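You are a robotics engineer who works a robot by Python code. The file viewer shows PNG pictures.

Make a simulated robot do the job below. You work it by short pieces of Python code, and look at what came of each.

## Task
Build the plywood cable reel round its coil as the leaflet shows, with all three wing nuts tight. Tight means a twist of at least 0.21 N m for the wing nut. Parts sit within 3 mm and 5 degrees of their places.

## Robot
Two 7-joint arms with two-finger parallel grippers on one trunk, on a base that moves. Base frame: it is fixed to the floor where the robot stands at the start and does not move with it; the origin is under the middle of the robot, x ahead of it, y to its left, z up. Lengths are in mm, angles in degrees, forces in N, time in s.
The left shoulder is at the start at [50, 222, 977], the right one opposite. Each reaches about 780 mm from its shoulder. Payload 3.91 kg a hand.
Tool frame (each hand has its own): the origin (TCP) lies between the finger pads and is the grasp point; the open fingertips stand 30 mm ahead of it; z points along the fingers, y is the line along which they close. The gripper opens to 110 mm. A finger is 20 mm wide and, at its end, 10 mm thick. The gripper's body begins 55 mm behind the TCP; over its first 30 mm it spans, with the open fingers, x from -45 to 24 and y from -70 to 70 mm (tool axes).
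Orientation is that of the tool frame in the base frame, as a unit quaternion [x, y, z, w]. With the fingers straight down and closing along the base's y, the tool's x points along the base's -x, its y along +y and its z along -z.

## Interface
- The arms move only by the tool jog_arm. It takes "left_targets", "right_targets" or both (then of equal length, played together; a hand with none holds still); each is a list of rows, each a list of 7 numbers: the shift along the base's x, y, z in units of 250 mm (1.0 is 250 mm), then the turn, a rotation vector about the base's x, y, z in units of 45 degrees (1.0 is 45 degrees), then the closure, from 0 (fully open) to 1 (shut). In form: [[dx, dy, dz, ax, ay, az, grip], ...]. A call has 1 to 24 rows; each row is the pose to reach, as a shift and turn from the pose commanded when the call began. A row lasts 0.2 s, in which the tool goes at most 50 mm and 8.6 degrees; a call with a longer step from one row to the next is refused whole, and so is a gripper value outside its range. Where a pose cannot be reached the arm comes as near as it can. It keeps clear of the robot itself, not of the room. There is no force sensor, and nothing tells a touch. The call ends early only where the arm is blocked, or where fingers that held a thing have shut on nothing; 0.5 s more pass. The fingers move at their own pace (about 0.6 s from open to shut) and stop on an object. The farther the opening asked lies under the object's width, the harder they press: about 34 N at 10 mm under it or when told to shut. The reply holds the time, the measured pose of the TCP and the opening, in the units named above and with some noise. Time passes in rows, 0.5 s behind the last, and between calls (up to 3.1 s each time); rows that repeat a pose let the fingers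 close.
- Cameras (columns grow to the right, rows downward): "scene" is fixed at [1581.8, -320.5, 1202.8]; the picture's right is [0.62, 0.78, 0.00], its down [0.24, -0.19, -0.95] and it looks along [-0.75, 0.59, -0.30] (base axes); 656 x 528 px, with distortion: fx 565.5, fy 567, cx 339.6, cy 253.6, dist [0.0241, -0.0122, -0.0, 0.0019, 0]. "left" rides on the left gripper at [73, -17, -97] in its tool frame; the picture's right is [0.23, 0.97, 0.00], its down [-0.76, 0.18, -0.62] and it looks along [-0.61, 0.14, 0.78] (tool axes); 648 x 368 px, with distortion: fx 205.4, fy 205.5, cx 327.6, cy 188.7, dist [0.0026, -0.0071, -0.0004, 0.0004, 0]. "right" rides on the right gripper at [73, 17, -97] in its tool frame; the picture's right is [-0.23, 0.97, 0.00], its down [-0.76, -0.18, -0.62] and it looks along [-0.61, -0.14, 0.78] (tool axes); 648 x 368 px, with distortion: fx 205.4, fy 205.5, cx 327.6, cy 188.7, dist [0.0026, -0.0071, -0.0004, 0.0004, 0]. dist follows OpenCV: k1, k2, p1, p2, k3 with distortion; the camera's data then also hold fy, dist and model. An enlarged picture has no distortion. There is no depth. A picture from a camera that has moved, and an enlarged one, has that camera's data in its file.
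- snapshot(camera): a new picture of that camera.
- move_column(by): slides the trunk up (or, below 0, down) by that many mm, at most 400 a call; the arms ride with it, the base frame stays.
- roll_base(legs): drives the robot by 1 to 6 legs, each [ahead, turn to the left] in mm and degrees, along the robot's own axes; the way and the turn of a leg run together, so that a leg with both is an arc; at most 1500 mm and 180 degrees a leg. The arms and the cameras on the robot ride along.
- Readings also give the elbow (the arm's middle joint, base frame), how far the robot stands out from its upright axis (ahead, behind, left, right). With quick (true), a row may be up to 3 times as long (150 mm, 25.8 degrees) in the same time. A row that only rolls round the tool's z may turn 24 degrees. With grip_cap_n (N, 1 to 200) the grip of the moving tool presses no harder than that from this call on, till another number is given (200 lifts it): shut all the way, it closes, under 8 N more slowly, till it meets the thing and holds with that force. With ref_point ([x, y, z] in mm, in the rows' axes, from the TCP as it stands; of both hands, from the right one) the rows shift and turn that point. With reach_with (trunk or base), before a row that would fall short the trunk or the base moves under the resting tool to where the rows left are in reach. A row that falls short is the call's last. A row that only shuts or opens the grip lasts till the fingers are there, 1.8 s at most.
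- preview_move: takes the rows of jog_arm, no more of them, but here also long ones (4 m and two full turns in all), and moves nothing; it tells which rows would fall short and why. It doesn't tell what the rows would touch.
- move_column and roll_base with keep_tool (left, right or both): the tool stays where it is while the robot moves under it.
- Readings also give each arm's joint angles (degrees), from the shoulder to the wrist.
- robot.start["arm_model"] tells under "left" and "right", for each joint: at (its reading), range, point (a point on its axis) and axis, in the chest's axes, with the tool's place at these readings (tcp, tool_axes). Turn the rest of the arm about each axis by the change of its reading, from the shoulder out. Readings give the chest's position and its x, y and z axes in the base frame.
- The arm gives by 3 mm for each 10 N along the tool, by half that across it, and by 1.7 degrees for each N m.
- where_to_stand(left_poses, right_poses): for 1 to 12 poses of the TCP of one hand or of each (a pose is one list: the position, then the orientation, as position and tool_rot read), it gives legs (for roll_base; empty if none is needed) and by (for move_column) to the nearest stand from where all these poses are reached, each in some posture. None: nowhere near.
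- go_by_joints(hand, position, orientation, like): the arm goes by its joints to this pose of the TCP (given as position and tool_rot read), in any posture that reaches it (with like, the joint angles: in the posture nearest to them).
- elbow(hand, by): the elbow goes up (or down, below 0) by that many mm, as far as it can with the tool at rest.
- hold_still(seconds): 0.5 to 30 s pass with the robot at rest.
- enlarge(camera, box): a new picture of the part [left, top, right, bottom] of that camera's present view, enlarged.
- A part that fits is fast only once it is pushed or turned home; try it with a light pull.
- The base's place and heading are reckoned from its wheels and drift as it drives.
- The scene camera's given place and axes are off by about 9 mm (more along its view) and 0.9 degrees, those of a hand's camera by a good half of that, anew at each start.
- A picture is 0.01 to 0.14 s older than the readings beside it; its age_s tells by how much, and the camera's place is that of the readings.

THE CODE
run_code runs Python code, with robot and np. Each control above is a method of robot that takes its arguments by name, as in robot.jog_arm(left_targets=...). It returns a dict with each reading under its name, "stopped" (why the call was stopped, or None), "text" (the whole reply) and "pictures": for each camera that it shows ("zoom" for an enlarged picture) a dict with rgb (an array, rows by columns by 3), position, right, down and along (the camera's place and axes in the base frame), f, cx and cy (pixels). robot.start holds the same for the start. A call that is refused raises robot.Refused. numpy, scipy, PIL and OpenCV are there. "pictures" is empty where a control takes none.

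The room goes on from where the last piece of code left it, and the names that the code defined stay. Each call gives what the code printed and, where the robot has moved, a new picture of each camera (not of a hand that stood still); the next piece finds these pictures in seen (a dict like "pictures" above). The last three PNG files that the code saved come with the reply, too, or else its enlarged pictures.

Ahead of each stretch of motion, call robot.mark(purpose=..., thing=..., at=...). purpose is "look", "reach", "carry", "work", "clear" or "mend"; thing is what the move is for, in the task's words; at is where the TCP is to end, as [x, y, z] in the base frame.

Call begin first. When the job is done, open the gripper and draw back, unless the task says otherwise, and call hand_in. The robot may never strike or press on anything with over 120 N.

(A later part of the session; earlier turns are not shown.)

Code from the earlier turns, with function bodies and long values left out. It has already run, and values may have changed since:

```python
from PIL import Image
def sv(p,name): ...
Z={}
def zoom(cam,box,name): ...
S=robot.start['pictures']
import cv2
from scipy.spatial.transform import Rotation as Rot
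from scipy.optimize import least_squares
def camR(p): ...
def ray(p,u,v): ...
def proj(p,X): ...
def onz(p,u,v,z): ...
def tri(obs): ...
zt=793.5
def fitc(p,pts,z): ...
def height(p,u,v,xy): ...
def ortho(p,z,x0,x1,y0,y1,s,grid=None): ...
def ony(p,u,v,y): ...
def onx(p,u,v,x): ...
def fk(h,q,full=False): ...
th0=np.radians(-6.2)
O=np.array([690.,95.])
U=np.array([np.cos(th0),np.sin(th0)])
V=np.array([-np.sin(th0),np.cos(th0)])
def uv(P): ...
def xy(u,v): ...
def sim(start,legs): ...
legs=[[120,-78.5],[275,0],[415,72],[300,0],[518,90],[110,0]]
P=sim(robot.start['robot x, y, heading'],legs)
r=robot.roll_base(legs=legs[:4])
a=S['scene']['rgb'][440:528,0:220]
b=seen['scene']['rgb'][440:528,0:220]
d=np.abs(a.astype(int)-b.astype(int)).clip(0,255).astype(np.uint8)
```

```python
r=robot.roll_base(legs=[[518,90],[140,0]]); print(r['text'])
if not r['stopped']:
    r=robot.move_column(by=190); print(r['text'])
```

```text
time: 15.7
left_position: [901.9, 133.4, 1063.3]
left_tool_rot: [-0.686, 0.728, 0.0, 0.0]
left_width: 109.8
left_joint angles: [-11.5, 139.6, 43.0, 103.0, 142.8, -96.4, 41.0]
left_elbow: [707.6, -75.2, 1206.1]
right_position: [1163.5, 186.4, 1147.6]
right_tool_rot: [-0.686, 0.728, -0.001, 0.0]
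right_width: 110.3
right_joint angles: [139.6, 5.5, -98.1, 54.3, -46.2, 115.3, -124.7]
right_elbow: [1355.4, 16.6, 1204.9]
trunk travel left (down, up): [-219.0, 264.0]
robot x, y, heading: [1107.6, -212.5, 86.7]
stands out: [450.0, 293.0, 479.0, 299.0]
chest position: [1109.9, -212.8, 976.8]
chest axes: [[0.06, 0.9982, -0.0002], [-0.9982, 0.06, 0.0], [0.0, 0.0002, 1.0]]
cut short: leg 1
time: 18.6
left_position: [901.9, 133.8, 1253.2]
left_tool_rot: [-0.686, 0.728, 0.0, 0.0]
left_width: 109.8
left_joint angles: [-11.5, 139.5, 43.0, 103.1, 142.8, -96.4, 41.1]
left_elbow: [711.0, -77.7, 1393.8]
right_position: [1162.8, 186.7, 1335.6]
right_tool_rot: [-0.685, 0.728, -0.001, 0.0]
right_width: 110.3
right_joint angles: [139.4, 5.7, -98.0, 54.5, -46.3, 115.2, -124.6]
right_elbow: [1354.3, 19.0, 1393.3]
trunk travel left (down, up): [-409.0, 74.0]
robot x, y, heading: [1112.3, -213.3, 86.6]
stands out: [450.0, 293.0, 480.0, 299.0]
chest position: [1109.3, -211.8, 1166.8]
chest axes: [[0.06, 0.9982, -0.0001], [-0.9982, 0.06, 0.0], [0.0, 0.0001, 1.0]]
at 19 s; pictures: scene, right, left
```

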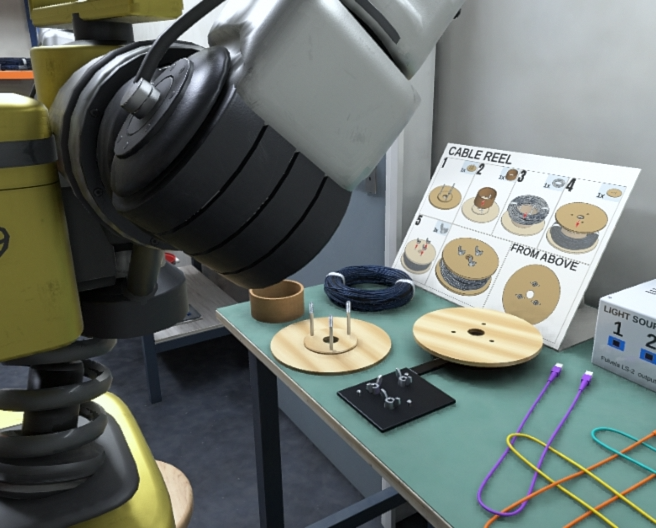

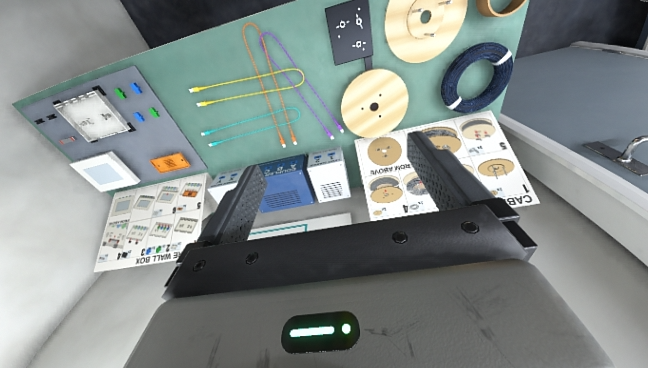

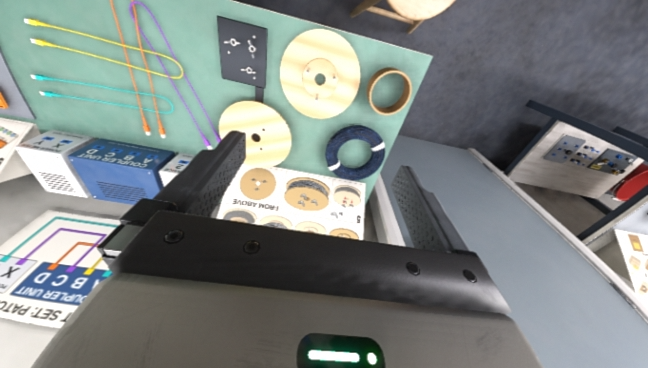

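```python
V0=dict(seen)
RD={}
def zoom(cam,box,name,save=True):
    r=robot.enlarge(camera=cam,box=[int(round(b)) for b in box]); p=r['pictures']['zoom']; Z[name]=p; RD[name]={k:v for k,v in r.items() if k!='pictures'}
    if save: sv(p,name+'.png')
    return p
def zat(cam,u,v,k,name,save=True):
    W,H=(656,528) if cam=='scene' else (648,368)
    w,h=W/k,H/k; l=np.clip(u-w/2,0,W-w); t=np.clip(v-h/2,0,H-h)
    return zoom(cam,[l,t,l+w,t+h],name,save)
def mosaic(names,fn,cols=2,sc=1):
    ims=[np.asarray(Z[n]['rgb'] if isinstance(n,str) else n).astype(np.uint8) for n in names]
    H=max(i.shape[0] for i in ims); W=max(i.shape[1] for i in ims); rows=-(-len(ims)//cols)
    M=np.zeros((H*rows,W*cols,3),np.uint8)
    for i,im in enumerate(ims): M[i//cols*H:i//cols*H+im.shape[0],i%cols*W:i%cols*W+im.shape[1]]=im
    if sc!=1: M=cv2.resize(M,None,fx=sc,fy=sc,interpolation=cv2.INTER_CUBIC)
    Image.fromarray(M).save(fn)
zat('left',320,74,3.5,'L0base',0); zat('left',390,92,6,'L0tube',0); zat('left',355,152,5,'L0coil',0); zat('left',243,55,5,'L0nuts',0); zat('left',255,135,4.5,'L0top',0); zat('left',320,78,6,'L0boss',0)
zat('right',426,32,5,'R0base',0); zat('right',502,20,6,'R0tube',0); zat('right',477,77,4.5,'R0coil',0); zat('right',350,31,6,'R0nuts',0); zat('right',375,104,4.5,'R0top',0); zat('right',375,104,6,'R0hole',0)
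mosaic(['L0base','L0tube','L0coil','L0nuts','L0top','L0boss'],'mL.png'); mosaic(['R0base','R0tube','R0coil','R0nuts','R0top','R0hole'],'mR.png')
print(RD['L0base'])
for n in ['L0base','L0tube','L0coil','R0base','R0top']: print(n,{a:(list(b) if hasattr(b,'shape') else b) for a,b in Z[n].items() if a!='rgb'})
print(robot.snapshot(camera='left')['text'])
```

```text
{'stopped': None, 'text': '3.47 times; it has an f, cx and cy of its own', '3.47 times; it has an f, cx and cy of its own': ''}
L0base {'position': [np.float64(913.5), np.float64(60.0), np.float64(1349.2)], 'right': [np.float64(-0.9853), np.float64(-0.1709), np.float64(0.0014)], 'down': [np.float64(-0.1325), np.float64(0.7695), np.float64(0.6248)], 'along': [np.float64(-0.1079), np.float64(0.6154), np.float64(-0.7808)], 'f': 713.4, 'cx': 350.8, 'cy': 584.9, 'age_s': 0.028}
L0tube {'position': [np.float64(913.5), np.float64(60.0), np.float64(1349.2)], 'right': [np.float64(-0.9853), np.float64(-0.1709), np.float64(0.0014)], 'down': [np.float64(-0.1325), np.float64(0.7695), np.float64(0.6248)], 'along': [np.float64(-0.1079), np.float64(0.6154), np.float64(-0.7808)], 'f': 1231.6, 'cx': -50.3, 'cy': 765.5, 'age_s': 0.028}
L0coil {'position': [np.float64(913.5), np.float64(60.0), np.float64(1349.2)], 'right': [np.float64(-0.9853), np.float64(-0.1709), np.float64(0.0014)], 'down': [np.float64(-0.1325), np.float64(0.7695), np.float64(0.6248)], 'along': [np.float64(-0.1079), np.float64(0.6154), np.float64(-0.7808)], 'f': 1025.0, 'cx': 187.4, 'cy': 369.0, 'age_s': 0.028}
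R0base {'position': [np.float64(1141.8), np.float64(116.2), np.float64(1431.5)], 'right': [np.float64(-0.9582), np.float64(0.2859), np.float64(0.001)], 'down': [np.float64(0.2244), np.float64(0.7502), np.float64(0.622)], 'along': [np.float64(0.1772), np.float64(0.5963), np.float64(-0.783)], 'f': 1005.6, 'cx': -161.9, 'cy': 932.8, 'age_s': 0.049}
R0top {'position': [np.float64(1141.8), np.float64(116.2), np.float64(1431.5)], 'right': [np.float64(-0.9582), np.float64(0.2859), np.float64(0.001)], 'down': [np.float64(0.2244), np.float64(0.7502), np.float64(0.622)], 'along': [np.float64(0.1772), np.float64(0.5963), np.float64(-0.783)], 'f': 924.1, 'cx': 110.7, 'cy': 566.9, 'age_s': 0.049}
taken
at 19 s; pictures: mL.png, mR.png
```

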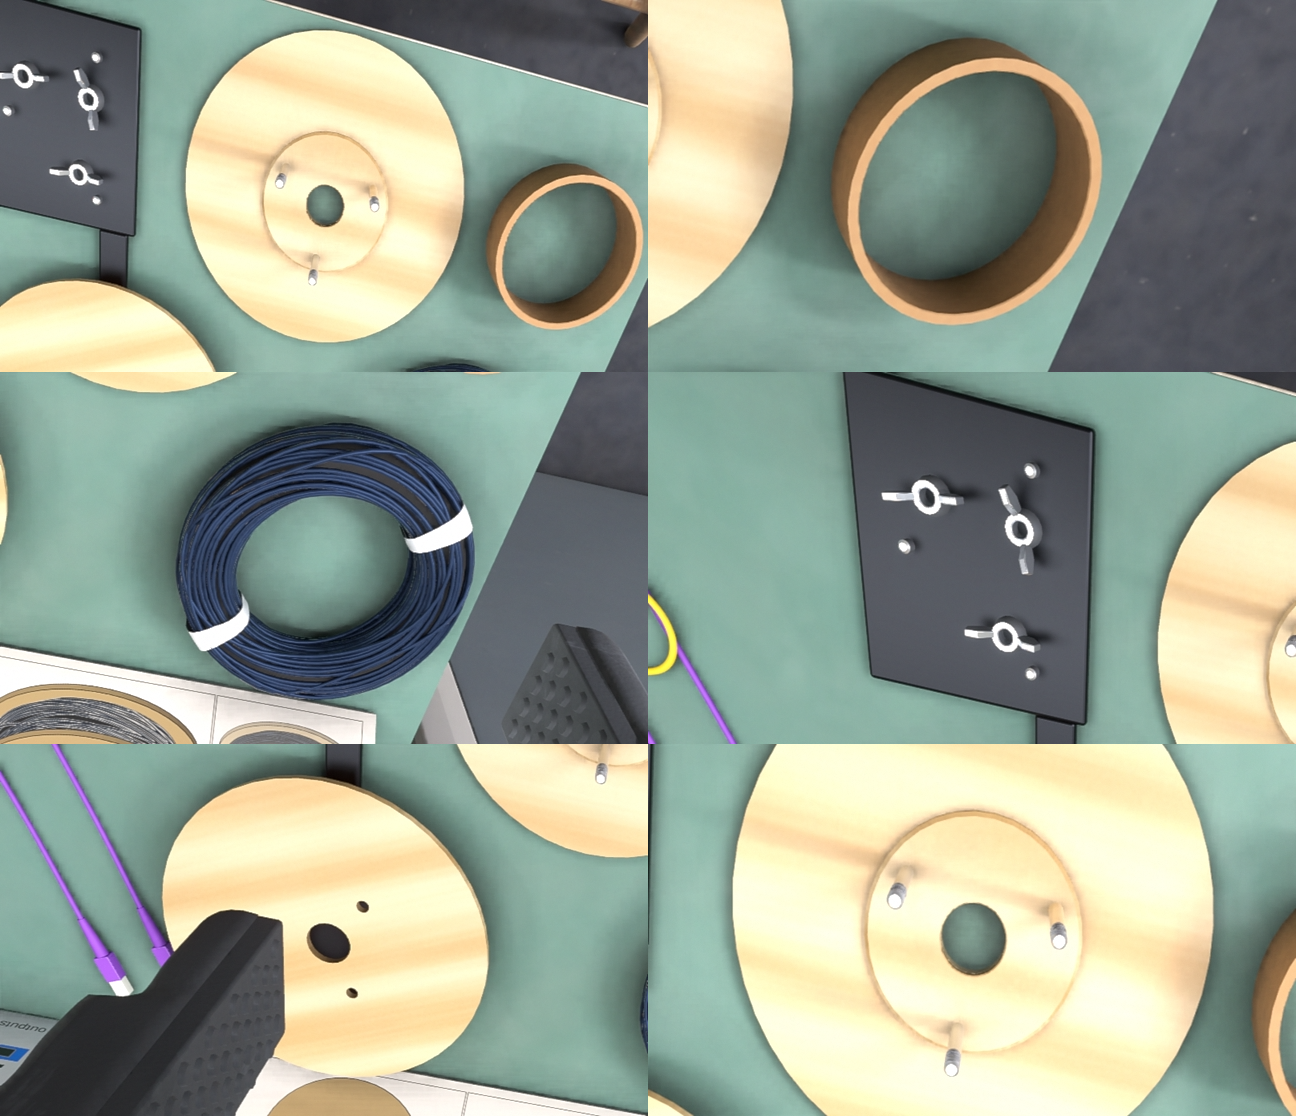

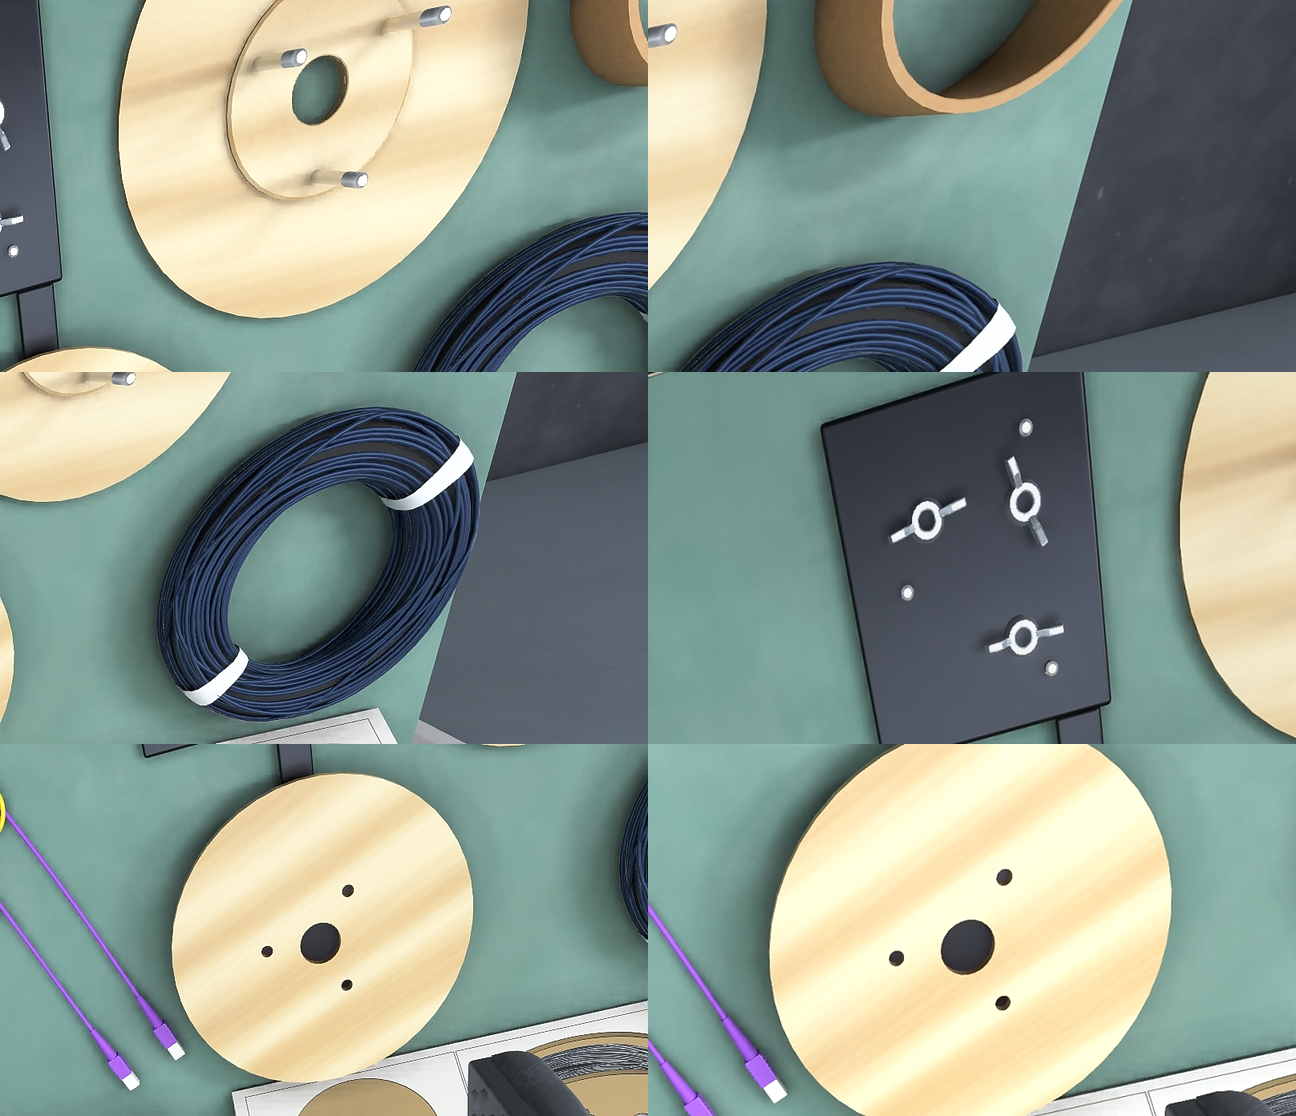

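```python
print(seen['left']['position'],robot.snapshot(camera='left')['pictures']['left']['position'])
zat('left',225,160,5,'LfA',0); zat('left',415,195,5,'LfB',0)
zat('right',245,192,5,'RfA',0); zat('right',430,160,5,'RfB',0)
def gam(n,g=0.55): return (255*(np.asarray(Z[n]['rgb'])/255.)**g).astype(np.uint8)
mosaic([gam(n) for n in ['LfA','LfB']],'mL.png',1,2); mosaic([gam(n) for n in ['RfA','RfB']],'mR.png',1,2)
```

```text
[ 913.5   60.  1349.2] [ 913.5   60.  1349.2]
at 19 s; pictures: mL.png, mR.png
```

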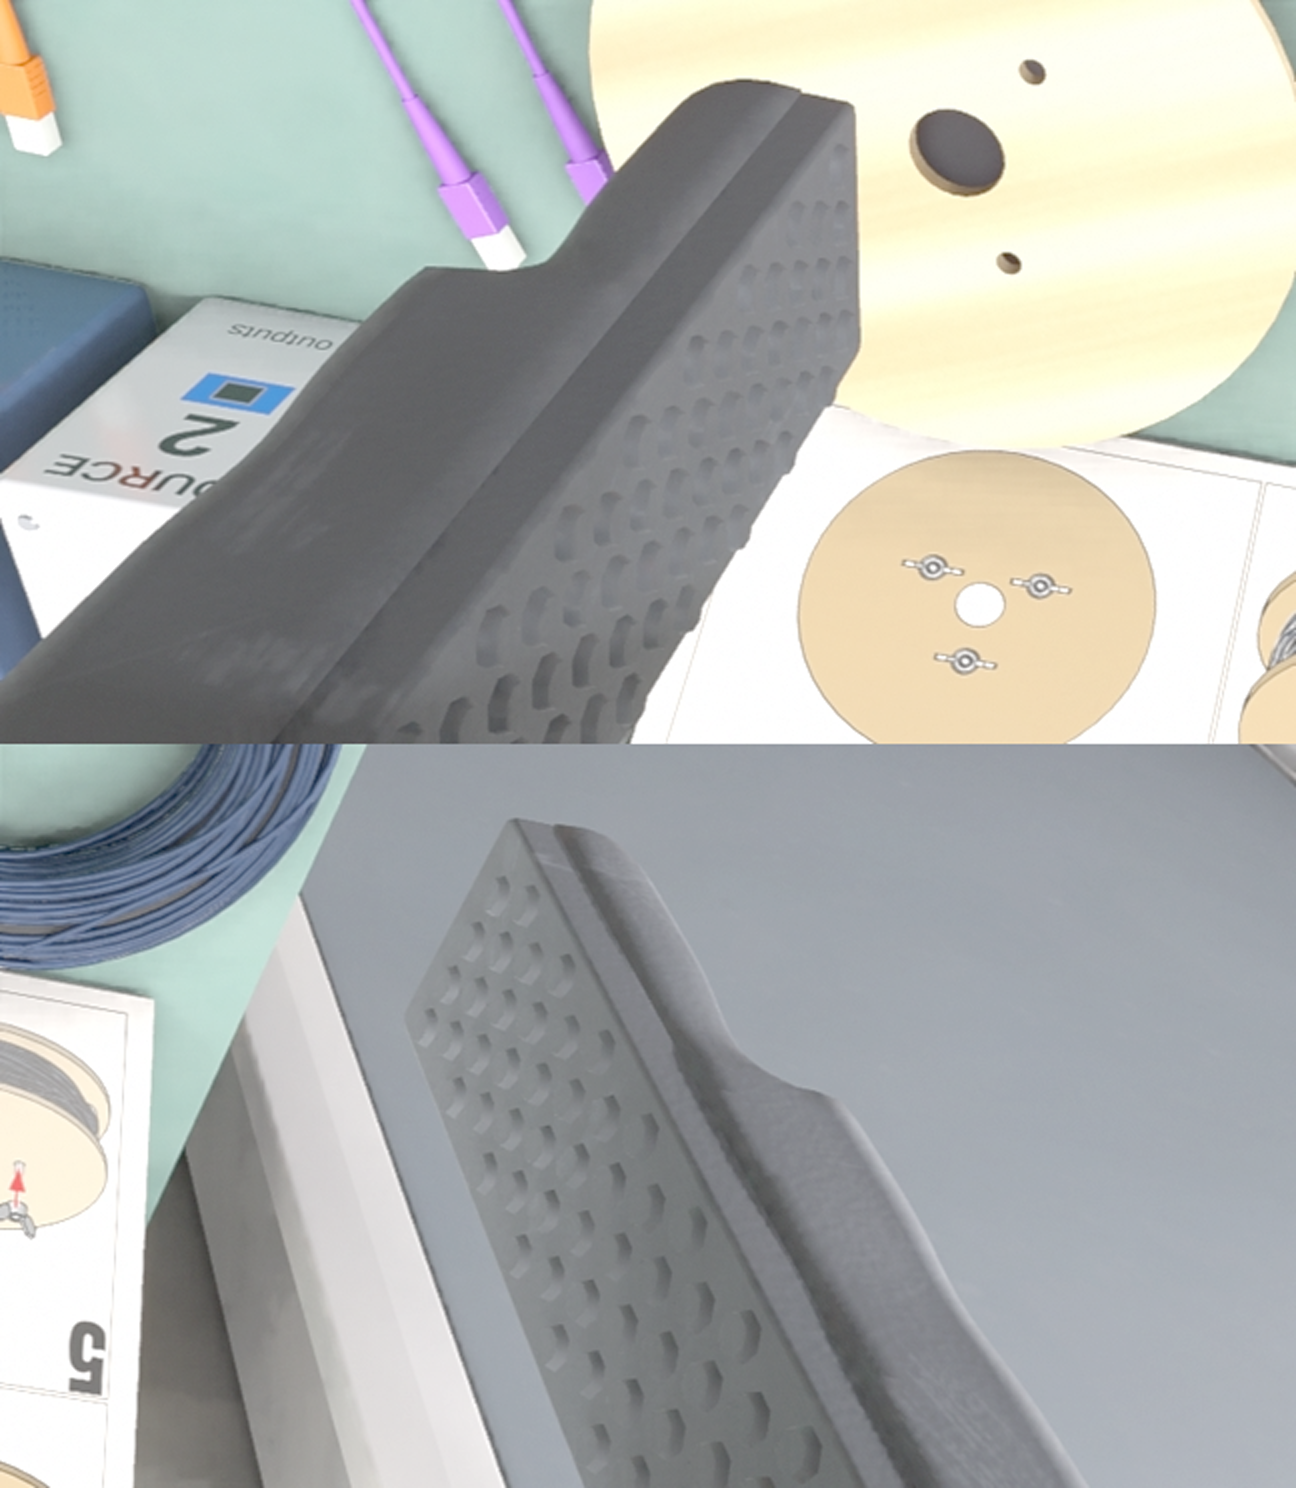

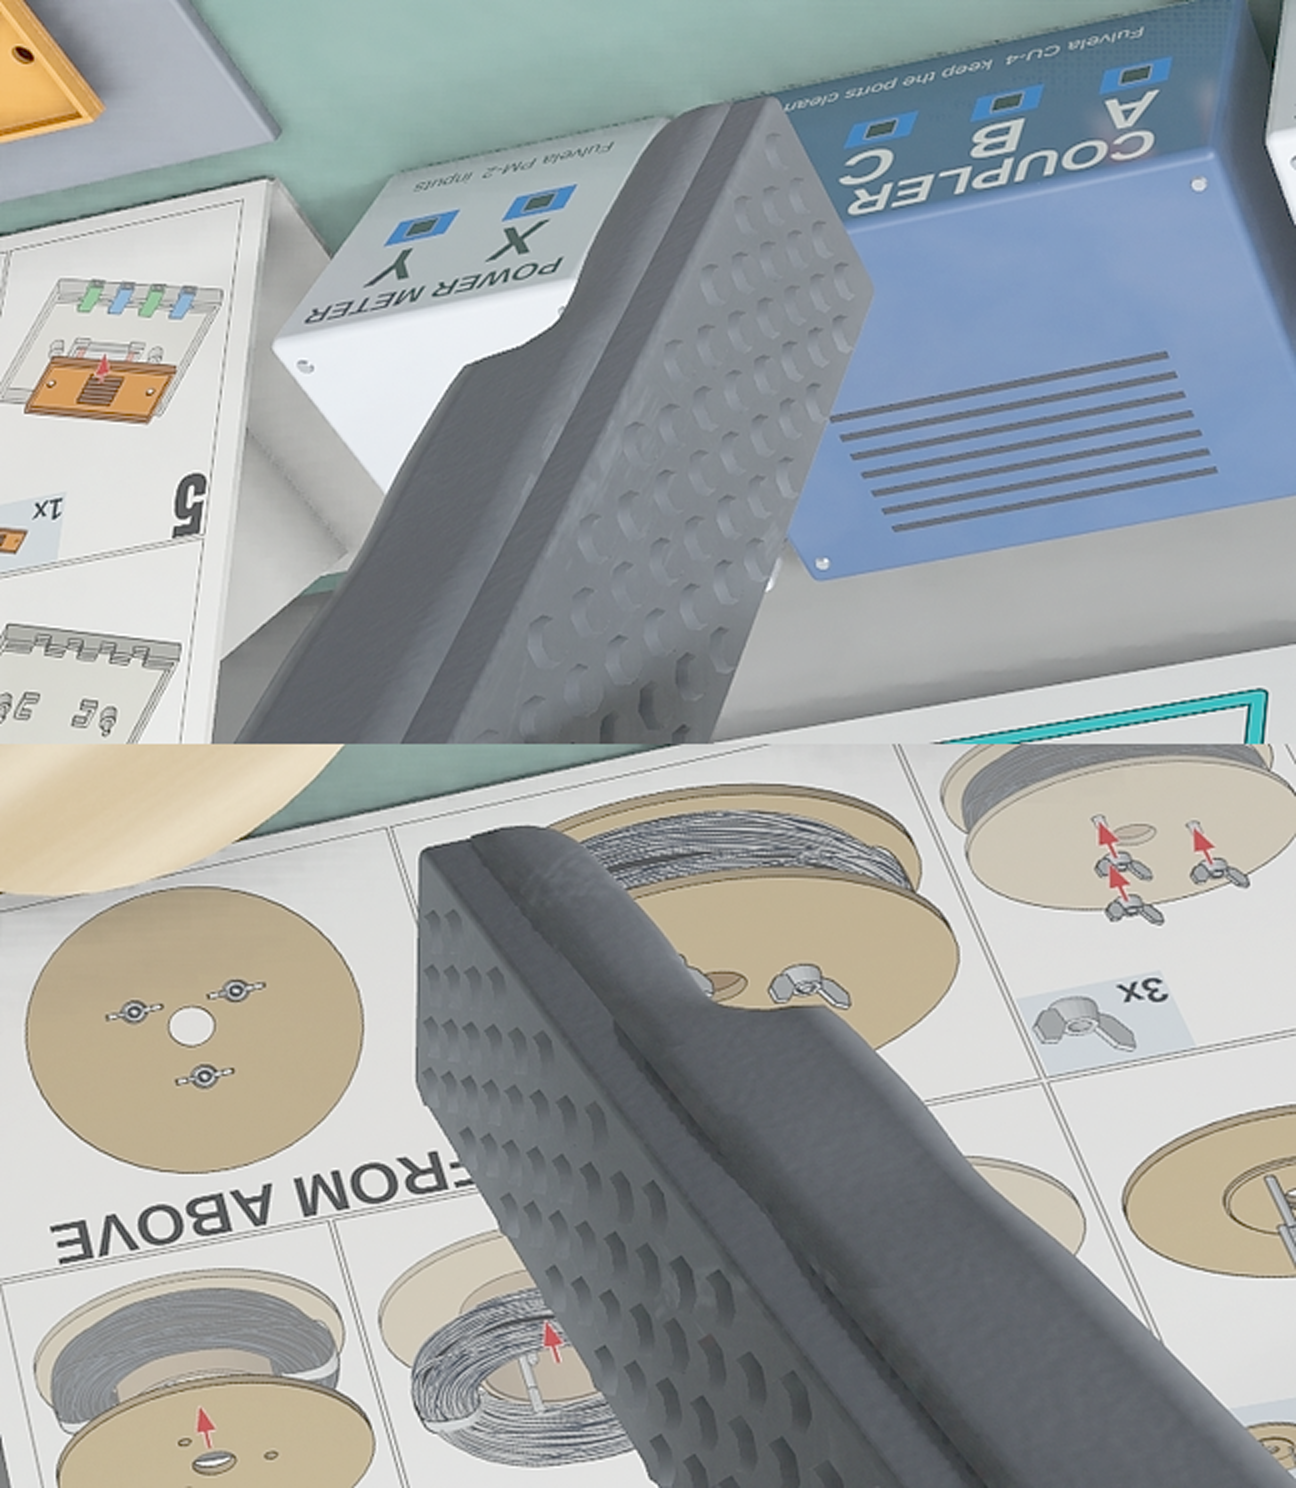

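```python
print(r['left_tool_rot'],r['left_position'],r['left_joint angles'])
def nominal(h):
    s=1 if h=='left' else -1; az=np.radians(13.15); t=np.radians(38.55)
    right=np.array([s*np.sin(az),np.cos(az),0]); along=np.array([-np.sin(t)*np.cos(az),s*np.sin(t)*np.sin(az),np.cos(t)])
    return np.array([right,np.cross(along,right),along]).T,np.array([73.,-17*s,-97.])
NOM={h:nominal(h) for h in ('left','right')}
def orth(R): u,_,v=np.linalg.svd(R); return u@v
def toolof(p,h):
    Rn,tn=NOM[h]; R=orth(camR(p))@Rn.T; return np.array(p['position'])-R@tn,R
for h in ('left','right'):
    for pics,rd in ((S,robot.start),(V0,r)):
        P_,R_=toolof(pics[h],h); print(h,P_-rd[h+'_position'],np.degrees((Rot.from_matrix(R_)*Rot.from_quat(rd[h+'_tool_rot']).inv()).as_rotvec()))
CAL={'left':np.zeros(6),'right':np.zeros(6),'scene':np.zeros(6)}
def rv(a): return cv2.Rodrigues(np.radians(np.array(a,float)))[0]
def setcam(p,pos,R):
    q=dict(p); q['position']=pos; q['right'],q['down'],q['along']=R.T; return q
def intool(p,h,c=None):
    c=CAL[h] if c is None else c; Rn,tn=NOM[h]; return setcam(p,tn+c[:3],rv(c[3:])@Rn)
def cor(p,h,c=None,pose=None):
    c=CAL[h] if c is None else c
    if h=='scene': return setcam(p,p['position']+c[:3],rv(c[3:])@orth(camR(p)))
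    P_,R_=toolof(p,h) if pose is None else pose; q=intool(p,h,c); return setcam(p,P_+R_@q['position'],R_@camR(q))
def m2(u,v): return ((u+.5)/2-.5,((v%744)+.5)/2-.5)
FP={'left':[('LfA',m2(854,103),(10,-55,30)),('LfA',m2(861,352),(-10,-55,30)),('LfB',m2(513,816),(10,55,30)),('LfB',m2(403,1020),(-10,55,30))],
    'right':[('RfA',m2(776,91),(10,-55,30)),('RfA',m2(877,289),(-10,-55,30)),('RfB',m2(420,849),(10,55,30)),('RfB',m2(416,1091),(-10,55,30))]}
FL={'left':[('LfA',m2(694,629),(-10,-55))  ,('LfB',m2(583,1487),(-10,55))],'right':[('RfA',m2(712,743),(-10,-55)),('RfB',m2(650,1478),(-10,55))]}
def fres(h,c,w=10,zz=30):
    out=[]
    for n,px,X in FP[h]: out+=list(proj(intool(Z[n],h,c),[X[0]*w/10,X[1],zz])[0]-px)
    for n,px,(x,y) in FL[h]:
        a,b=proj(intool(Z[n],h,c),[[x*w/10,y,30],[x*w/10,y,-10]]); d=(b-a)/np.linalg.norm(b-a); e=np.array(px)-a; out.append(d[0]*e[1]-d[1]*e[0])
    return np.array(out)
for h in ('left','right'):
    print(h,fres(h,np.zeros(6)))
    s=least_squares(lambda c:np.r_[fres(h,c[:6],c[6]),c[:3]/3,c[3:6]/0.4],np.r_[np.zeros(6),10]); print(s.x,s.fun)
```

```text
[-0.686, 0.728, 0.0, 0.0] [901.9, 133.8, 1253.2] [-11.5, 139.5, 43.0, 103.1, 142.8, -96.4, 41.1]
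left [-1.47  0.22 -0.65] [ 0.02 -0.03 -0.04]
left [-1.33  0.23 -0.85] [0.1  0.1  0.09]
right [ 0.46 -1.08 -1.  ] [ 0.1  -0.03  0.04]
right [ 0.25  1.23 -1.21] [0.02 0.15 0.02]
left [ 11.54 -15.51   9.2   -7.76  18.62  -8.71  15.16  -3.56   3.54  21.15]
[ 3.    1.73 -0.29 -0.05 -0.31  0.21  9.69] [ 0.49 -0.34 -0.28  0.4  -0.41  0.16  0.11  0.07 -0.24  0.3   1.    0.58 -0.1  -0.13 -0.78  0.52]
right [-38.05  -3.12 -30.18   4.87   1.33 -17.17   2.16  -5.53 -36.28   4.86]
[ 5.52 -2.69 -6.26 -0.17 -0.16 -0.4   9.73] [ 0.03  0.19  0.43  0.43  0.18 -0.21  0.16 -0.29 -0.52 -0.24  1.84 -0.9  -2.09 -0.42 -0.39 -0.99]
at 19 s; pictures: none, as the robot has not moved
```

```python
OBS=[]  # (cam, view, picture, point, u, v)
def add(cam,view,pic,d,off=(0,0)):
    for k,(u,v) in d.items(): OBS.append((cam,view,pic,k,u-off[0],v-off[1]))
add('left','L0','L0boss',{'B':(895,901),'A':(1059,941),'C':(951,1069)},(648,744))
add('left','L0','L0nuts',{'N2':(926,497),'N1':(1020,529),'N3':(1006,636),'P1':(1030,470),'P2':(903,546),'P3':(1031,674)},(648,372))
add('left','L0','L0top',{'H0':(328.5,943),'H1':(363,906),'H2':(352,993)},(0,744))
add('right','R0','R0base',{'A':(443,14),'B':(300,57),'C':(361,180)})
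add('right','R0','R0nuts',{'N1':(1025,501),'N2':(927,520),'N3':(1023,637),'P1':(1026,427),'P2':(908,593),'P3':(1052,668)},(648,372))
add('right','R0','R0hole',{'H0':(967.5,946.5),'H1':(1004,877),'H2':(1003,1003),'H3':(896,958)},(648,744))
add('scene','S','base',{'A':(224,106),'B':(320,168),'C':(405,101)})
add('scene','S','nuts',{'N1':(235,193),'N2':(328,277),'N3':(407,150),'P1':(142,222),'P2':(442,281),'P3':(426,121)})
add('scene','S','top',{'H0':(322,216),'H1':(219.5,215.5),'H2':(356.5,179.5),'H3':(392.5,257)})
POSE={}
def rpose(rd,h): return np.array(rd[h+'_position'],float),Rot.from_quat(rd[h+'_tool_rot']).as_matrix()
POSE['L0']=rpose(r,'left'); POSE['R0']=rpose(r,'right')
LEVEL=[['A','B','C'],['N1','N2','N3'],['P1','P2','P3'],['H0','H1','H2','H3']]
def BA(obs,sp=0.3,sr=0.07,verbose=True):
    pts=sorted({o[3] for o in obs}); views=sorted({o[1] for o in obs if o[0]!='scene'})
    X0=[tri([(cor(Z[o[2]],o[0],pose=POSE.get(o[1])),o[4],o[5]) for o in obs if o[3]==k])[0] for k in pts]
    x0=np.r_[CAL['left'],CAL['right'],CAL['scene'],np.zeros(6*len(views)),np.ravel(X0)]
    def un(x):
        return {'left':x[:6],'right':x[6:12],'scene':x[12:18]},{v:x[18+6*i:24+6*i] for i,v in enumerate(views)},dict(zip(pts,x[18+6*len(views):].reshape(-1,3)))
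    def f(x):
        c,dv,X=un(x); out=[]; cache={}
        for cam,v,pic,k,a,b in obs:
            if pic not in cache: cache[pic]=cor(Z[pic],cam,c[cam],None if cam=='scene' else (POSE[v][0]+dv[v][:3],rv(dv[v][3:])@POSE[v][1]))
            out+=list((proj(cache[pic],X[k])[0]-(a,b))/0.7)
        for h in ('left','right'): out+=list(fres(h,c[h],9.72)/0.7)+list(c[h][:3]/4)+list(c[h][3:]/0.4)
        out+=list(c['scene'][:3]/20)+list(c['scene'][3:]/1.)
        for v in views: out+=list(dv[v][:3]/sp)+list(dv[v][3:]/sr)
        for g in LEVEL:
            z=np.array([X[k][2] for k in g if k in X])
            if len(z): out+=list((z-z.mean())/0.1)
        return np.array(out)
    s=least_squares(f,x0); c,dv,X=un(s.x)
    sd=np.sqrt(np.diag(np.linalg.inv(s.jac.T@s.jac))); cs,_,Xs=un(sd)
    if verbose:
        for k in c: print(k,c[k],cs[k])
        for k in dv: print(k,dv[k])
        for k in X: print(k,X[k],Xs[k])
        e=s.fun[:2*len(obs)]*0.7; print('rms',np.sqrt(np.mean(e**2)),'max',np.abs(e).max(),obs[np.abs(e).argmax()//2])
    return c,dv,X
c,dv,X=BA(OBS); CAL.update(c)
for g in (['A','B','C'],['H1','H2','H3']):
    m=np.mean([X[k] for k in g],0); print(m,[(np.linalg.norm(X[k]-m).round(2),np.degrees(np.arctan2(*(X[k]-m)[1::-1])).round(1)) for k in g])
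```

```text
left [ 2.8   1.44 -0.35 -0.13 -0.23  0.13] [0.24 0.37 0.23 0.11 0.12 0.09]
right [ 5.87 -3.06 -6.11 -0.29 -0.3  -0.45] [0.25 0.3  0.23 0.09 0.12 0.07]
scene [ 2.99 26.63  5.01 -0.54  0.07  2.89] [3.37 2.38 2.65 0.16 0.16 0.1 ]
L0 [ 0.11 -0.14 -0.24 -0.04  0.    0.04]
R0 [-0.12  0.13  0.24  0.04  0.1  -0.1 ]
A [882.44 146.77 862.1 ] [1.03 1.01 3.2 ]
B [941.31 144.02 862.08] [0.78 0.99 3.2 ]
C [914.34 196.42 862.12] [0.92 1.2  3.2 ]
H0 [1063.46  327.35  829.62] [0.8  1.89 3.4 ]
H1 [1042.59  300.47  829.59] [0.78 1.74 3.4 ]
H2 [1050.59  359.31  829.59] [0.83 2.06 3.4 ]
H3 [1097.44  322.73  829.6 ] [0.84 1.87 3.4 ]
N1 [1067.51  126.46  810.3 ] [0.7  1.06 3.46]
N2 [1106.3   121.09  810.38] [0.77 1.06 3.46]
N3 [1076.34  169.91  810.31] [0.73 1.2  3.46]
P1 [1062.46  104.42  808.3 ] [0.7  1.01 3.47]
P2 [1119.41  141.82  808.35] [0.81 1.13 3.47]
P3 [1066.35  184.58  808.28] [0.72 1.25 3.47]
rms 0.34465528665179035 max 1.1534058133682947 ('left', 'L0', 'L0nuts', 'N2', 278, 125)
[912.69 162.4  862.1 ] [(np.float64(34.06), np.float64(-152.7)), (np.float64(34.01), np.float64(-32.7)), (np.float64(34.05), np.float64(87.2))]
[1063.54  327.5   829.59] [(np.float64(34.2), np.float64(-127.8)), (np.float64(34.34), np.float64(112.2)), (np.float64(34.24), np.float64(-8.0))]
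at 19 s; pictures: none, as the robot has not moved
```

```python
from scipy.ndimage import map_coordinates, gaussian_filter, gaussian_filter1d
def circ(c,r_,z,a): a=np.radians(a); return np.c_[c[0]+r_*np.cos(a),c[1]+r_*np.sin(a),np.full(len(a),z)]
def edges(p,c,r_,z,ang=None,w=4,minq=4,sign=0):
    ang=np.arange(0,360,5.) if ang is None else np.array(ang,float)
    im=gaussian_filter(np.asarray(p['rgb']).astype(float),(0.7,0.7,0)); H,W=im.shape[:2]
    a=proj(p,circ(c,r_,z,ang)); t=proj(p,circ(c,r_,z,ang+.5))-a; o=proj(p,circ(c,r_+.5,z,ang))-a
    n=np.c_[t[:,1],-t[:,0]]; n/=np.linalg.norm(n,axis=1)[:,None]; n*=np.sign((n*o).sum(1))[:,None]
    s=np.arange(-w,w+.01,.1); out=[]
    for ai,ni in zip(a,n):
        q=ai+s[:,None]*ni
        if q.min()<1 or q[:,0].max()>W-2 or q[:,1].max()>H-2: continue
        pr=np.array([map_coordinates(im[...,k],[q[:,1],q[:,0]],order=1) for k in range(3)])
        g=gaussian_filter1d(pr,5,axis=1,order=1,mode='nearest')*10
        g=np.linalg.norm(g,axis=0) if sign==0 else sign*g.sum(0)/1.73
        i=g.argmax()
        if 3<i<len(s)-4 and g[i]>minq: out.append(q[i])
    return np.array(out)
def fitcirc(p,c,r_,z,ang=None,ws=(8,3),sign=0,fixr=False):
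    c=np.array(c[:2],float)
    for w in ws:
        e=edges(p,c,r_,z,ang,w,sign=sign); P_=np.array([onz(p,u,v,z)[:2] for u,v in e]); r0=r_
        s=least_squares(lambda x:np.linalg.norm(P_-x[:2],axis=1)-(r0 if fixr else x[2]),np.r_[c,r_],loss='cauchy',f_scale=0.2); c=s.x[:2]; r_=s.x[2]
    return c,round(float(r_),2),len(e),round(float(np.median(np.abs(s.fun))),2)
def draw(p,circles=(),pts=(),sc=1,lines=()):
    im=np.ascontiguousarray(np.asarray(p['rgb']).astype(np.uint8)).copy()
    if sc!=1: im=cv2.resize(im,None,fx=sc,fy=sc,interpolation=cv2.INTER_CUBIC)
    T=lambda q:((q+.5)*sc-.5)
    for c,r_,z in circles:
        for q in T(proj(p,circ(c,r_,z,np.arange(0,360,6. if r_>10 else 20)))): cv2.circle(im,tuple(np.round(q*16).astype(int)),12,(255,0,0),-1,cv2.LINE_AA,4)
    for X_ in pts: cv2.drawMarker(im,tuple(np.round(T(proj(p,X_)[0])).astype(int)),(255,0,255),cv2.MARKER_CROSS,9,1)
    for L in lines: cv2.polylines(im,[np.round(T(proj(p,L))*16).astype(np.int32)],False,(0,255,0),1,cv2.LINE_AA,4)
    return im
def W(n,view=None):
    cam={'L':'left','R':'right'}.get(n[0],'scene'); view=view or VIEW.get(n,n[:2])
    return cor(Z[n],cam,pose=POSE.get(view))
VIEW={}
zt=793
Cb=np.array([912.7,162.4])
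print('base rim',fitcirc(W('L0base'),Cb,94,zt+7),fitcirc(W('R0base'),Cb,94,zt+7))
print('hole',fitcirc(W('L0boss'),Cb,12.5,zt+11))
print('boss',fitcirc(W('L0boss'),Cb,43,zt+9))
t0=onz(W('L0tube'),326,195,zt+45); print(t0)
print('tube out',fitcirc(W('L0tube'),t0,48.5,zt+45,ws=(5,3,2)),'in',fitcirc(W('L0tube'),t0,43,zt+45,ws=(5,3,2)))
print('top rim',fitcirc(W('R0top'),X['H0'],94,830),'hole',fitcirc(W('R0hole'),X['H0'],12.5,830))
for k in ['L0coil','R0coil','L0tube']: 
    pass
mosaic([ortho(W('L0coil'),zt+19,670,900,220,450,0.36,20),ortho(W('R0coil'),zt+19,670,900,220,450,0.36,20),ortho(W('L0tube'),zt+45,680,820,90,230,0.22,20),ortho(W('corner'),zt+45,680,820,90,230,0.22,20)],'m.png')
```

```text
base rim (array([912.54, 163.17]), 95.74, 72, 0.07) (array([913.26, 161.6 ]), 95.33, 44, 0.06)
hole (array([912.44, 163.16]), 13.09, 72, 0.04)
boss (array([912.24, 162.51]), 43.15, 72, 0.18)
[746.59 158.18 838.  ]
tube out (array([746.5 , 159.77]), 48.57, 72, 0.04) in (array([746.54, 159.64]), 44.26, 72, 0.04)
top rim (array([1064.54,  326.28]), 95.16, 72, 0.08) hole (array([1064.45,  326.41]), 12.86, 72, 0.04)
at 19 s; pictures: m.png
```

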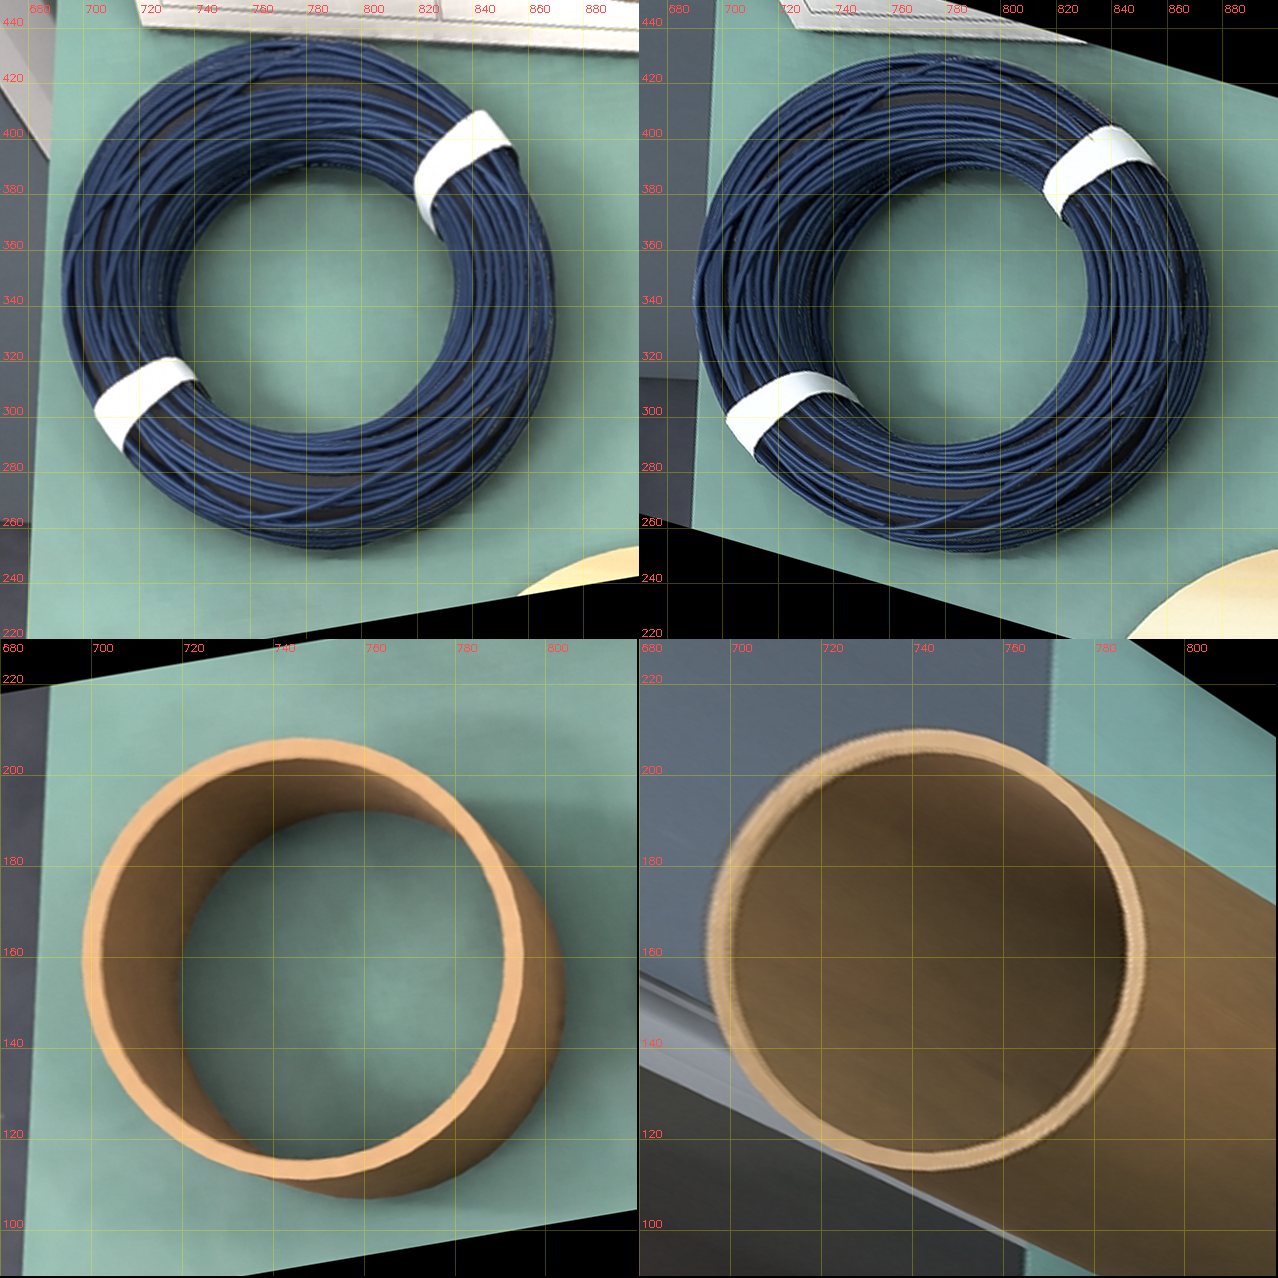

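```python
from scipy.spatial.transform import Slerp
from scipy.interpolate import PchipInterpolator
def Rz(psi): return rv([0,0,psi])@np.diag([-1.,1,-1])
def yaw(R): return float(np.degrees(np.arctan2(-R[1,0],-R[0,0])))
CMD={h:list(rpose(r,h)) for h in ('left','right')}
CMD['left'][1]=Rz(86.6); CMD['right'][1]=Rz(86.55)
GR={'left':0.,'right':0.}
LAST=r; LOG=[]
def g_of(w): return float(np.clip(1-w/110.,0,1))
def path(h,wps,v=38,om=7.5,ease=True,n=None):
    """wps: list of (pos,R or None,grip or None); smooth rows through them"""
    Ps=[CMD[h][0]]; Rs=[CMD[h][1]]; Gs=[GR[h]]
    for w in wps:
        Ps.append(np.array(w[0],float)); Rs.append(Rs[-1] if len(w)<2 or w[1] is None else w[1]); Gs.append(Gs[-1] if len(w)<3 or w[2] is None else w[2])
    T=[0]
    for i in range(1,len(Ps)): T.append(T[-1]+max(np.linalg.norm(Ps[i]-Ps[i-1])/v,np.degrees(Rot.from_matrix(Rs[i]@Rs[i-1].T).magnitude())/om,0.3))
    f=PchipInterpolator(T,np.array(Ps)); sl=Slerp(T,Rot.from_matrix(Rs))
    N=n or max(1,int(np.ceil(T[-1]*(1.15 if ease else 1))))
    while True:
        s=np.arange(1,N+1)/N
        if ease and N>3:
            wv=np.minimum(1,np.minimum(np.arange(1,N+1),np.arange(N,0,-1))/2.4); s=np.cumsum(wv)/wv.sum()
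        t=np.clip(s*T[-1],0,T[-1]); out=[(f(x),sl(x).as_matrix(),float(np.interp(x,T,Gs))) for x in t]
        pr=[(Ps[0],Rs[0])]+out
        if all(np.linalg.norm(b[0]-a[0])<49 and np.degrees(Rot.from_matrix(b[1]@a[1].T).magnitude())<8.5 for a,b in zip(pr,pr[1:])): return out
        N+=1
def rows_of(h,ps):
    P0,R0=CMD[h]; return [[float(x) for x in np.r_[(p-P0)/250,np.degrees(Rot.from_matrix(R@R0.T).as_rotvec())/45,g]] for p,R,g in ps]
def show(rd,h):
    P_,R_=rpose(rd,h)
    print(h,'t',rd['time'],'stopped',rd['stopped'],'pos',P_,'err',P_-CMD[h][0],'rot err',np.degrees(Rot.from_matrix(R_@CMD[h][1].T).as_rotvec()),'yaw %.1f'%yaw(R_),'w',rd[h+'_width'],'\n   q',rd[h+'_joint angles'],'elbow',rd[h+'_elbow'],'chest',rd['chest position'],{k:v for k,v in rd.items() if k not in robot.start})
def run(h,ps,rows=None,quiet=False,**kw):
    global LAST
    rd=robot.jog_arm(**{h+'_targets':rows or rows_of(h,ps)},**kw); LAST=rd
    CMD[h]=[np.array(ps[-1][0]),ps[-1][1]]; GR[h]=ps[-1][2]
    LOG.append((h,CMD[h][0].copy(),CMD[h][1].copy(),{k:v for k,v in rd.items() if k!='pictures'}))
    if not quiet or rd['stopped']: show(rd,h)
    if rd['stopped']: print(rd['text']); raise RuntimeError('stopped')
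    return rd
def go(h,*wps,v=38,om=7.5,n=None,**kw): return run(h,path(h,wps,v,om,n=n),**kw)
def prev(h,*wps):
    ps=path(h,wps); 
    if len(ps)>24: ps=[ps[i] for i in np.linspace(0,len(ps)-1,24).astype(int)]
    print(len(ps),robot.preview_move(**{h+'_targets':rows_of(h,ps)})['text'])
def grip(h,g,**kw): return run(h,[(CMD[h][0],CMD[h][1],g)],**kw)
Ct=np.array([747,159.6])
prev('left',([*Ct,900],Rz(86.6)),([*Ct,840],),([*Ct,925],),([*Cb,925],),([*Cb,847],))
```

```text
24 every row is in reach
at 19 s; pictures: scene
```

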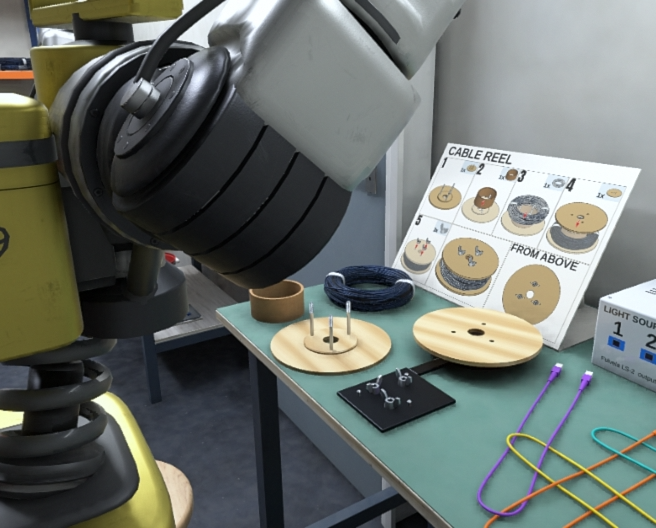

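```python
robot.mark(purpose='reach',thing='core tube',at=[747,160,840])
rd=go('left',([755,158,965],Rz(72)),([*Ct,897],Rz(70)))
```

```text
left t 21.5 stopped None pos [747.1 160.4 895.7] err [ 0.1  0.8 -1.3] rot err [ 0.16 -0.03  0.05] yaw 70.0 w 109.8 
   q [-41.1, 107.7, 16.2, 114.5, 92.0, -60.7, 16.3] elbow [612.5, -54.0, 1226.5] chest [1109.3, -211.8, 1166.6] {"left joints allow a turn about the tool's z of": [180.0, -180.0]}
at 21 s; pictures: scene, left
```

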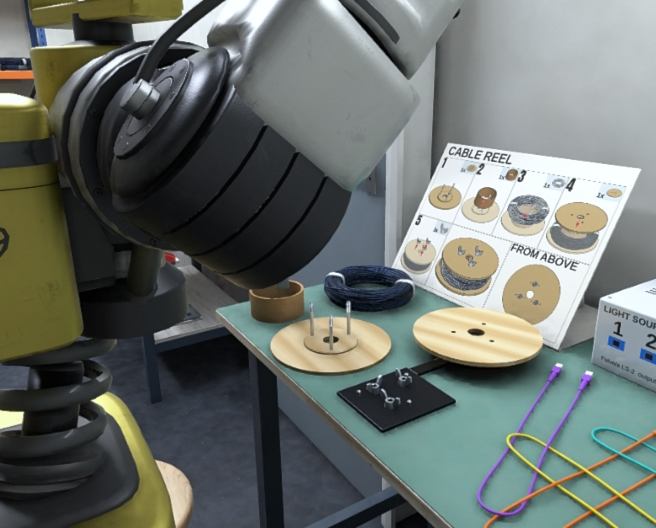

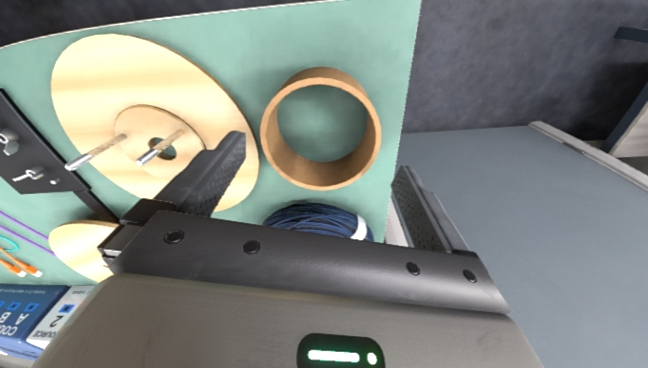

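```python
def newview(name,h='left',rd=None):
    rd=rd or LAST; P1,R1=rpose(rd,h); p=robot.snapshot(camera=h)['pictures'][h]; Z[name+'full']=p; VIEW[name+'full']=name
    P2,R2=toolof(p,h); RAW[name]=(P1,R1,P2,R2,CMD[h][0].copy(),CMD[h][1].copy(),rd[h+'_joint angles'])
    POSE[name]=(P1,R1)
    print(name,'cam-tool (tool axes)',R1.T@(P2-P1),R1.T@np.degrees(Rot.from_matrix(R2@R1.T).as_rotvec()))
RAW={}
def zw(view,tag,Xw,k):
    cam={'L':'left','R':'right'}.get(view[0],'scene'); full=W(view+'full') if cam!='scene' else cor(S['scene'],'scene')
    u,v=proj(full,Xw)[0]; zat(cam,u,v,k,view+tag,0); VIEW[view+tag]=view; return view+tag
newview('L1')
ns=[zw('L1','tube',[*Ct,830],2.7),zw('L1','base',[*Cb,800],1.8),zw('L1','studs',[912,145,850],4.5),zw('L1','nuts',[1075,150,810],5)]
mosaic([draw(W(n),[(Ct,48.3,838),(Ct,44,793),(Cb,95,800),(Cb,12.8,805)],[X[k] for k in X]) for n in ns],'m.png')
mosaic(ns[2:],'m2.png',1,2)
```

```text
L1 cam-tool (tool axes) [-0.58  2.21 -2.21] [ 0.06 -0.09 -0.  ]
at 21 s; pictures: m.png, m2.png
```

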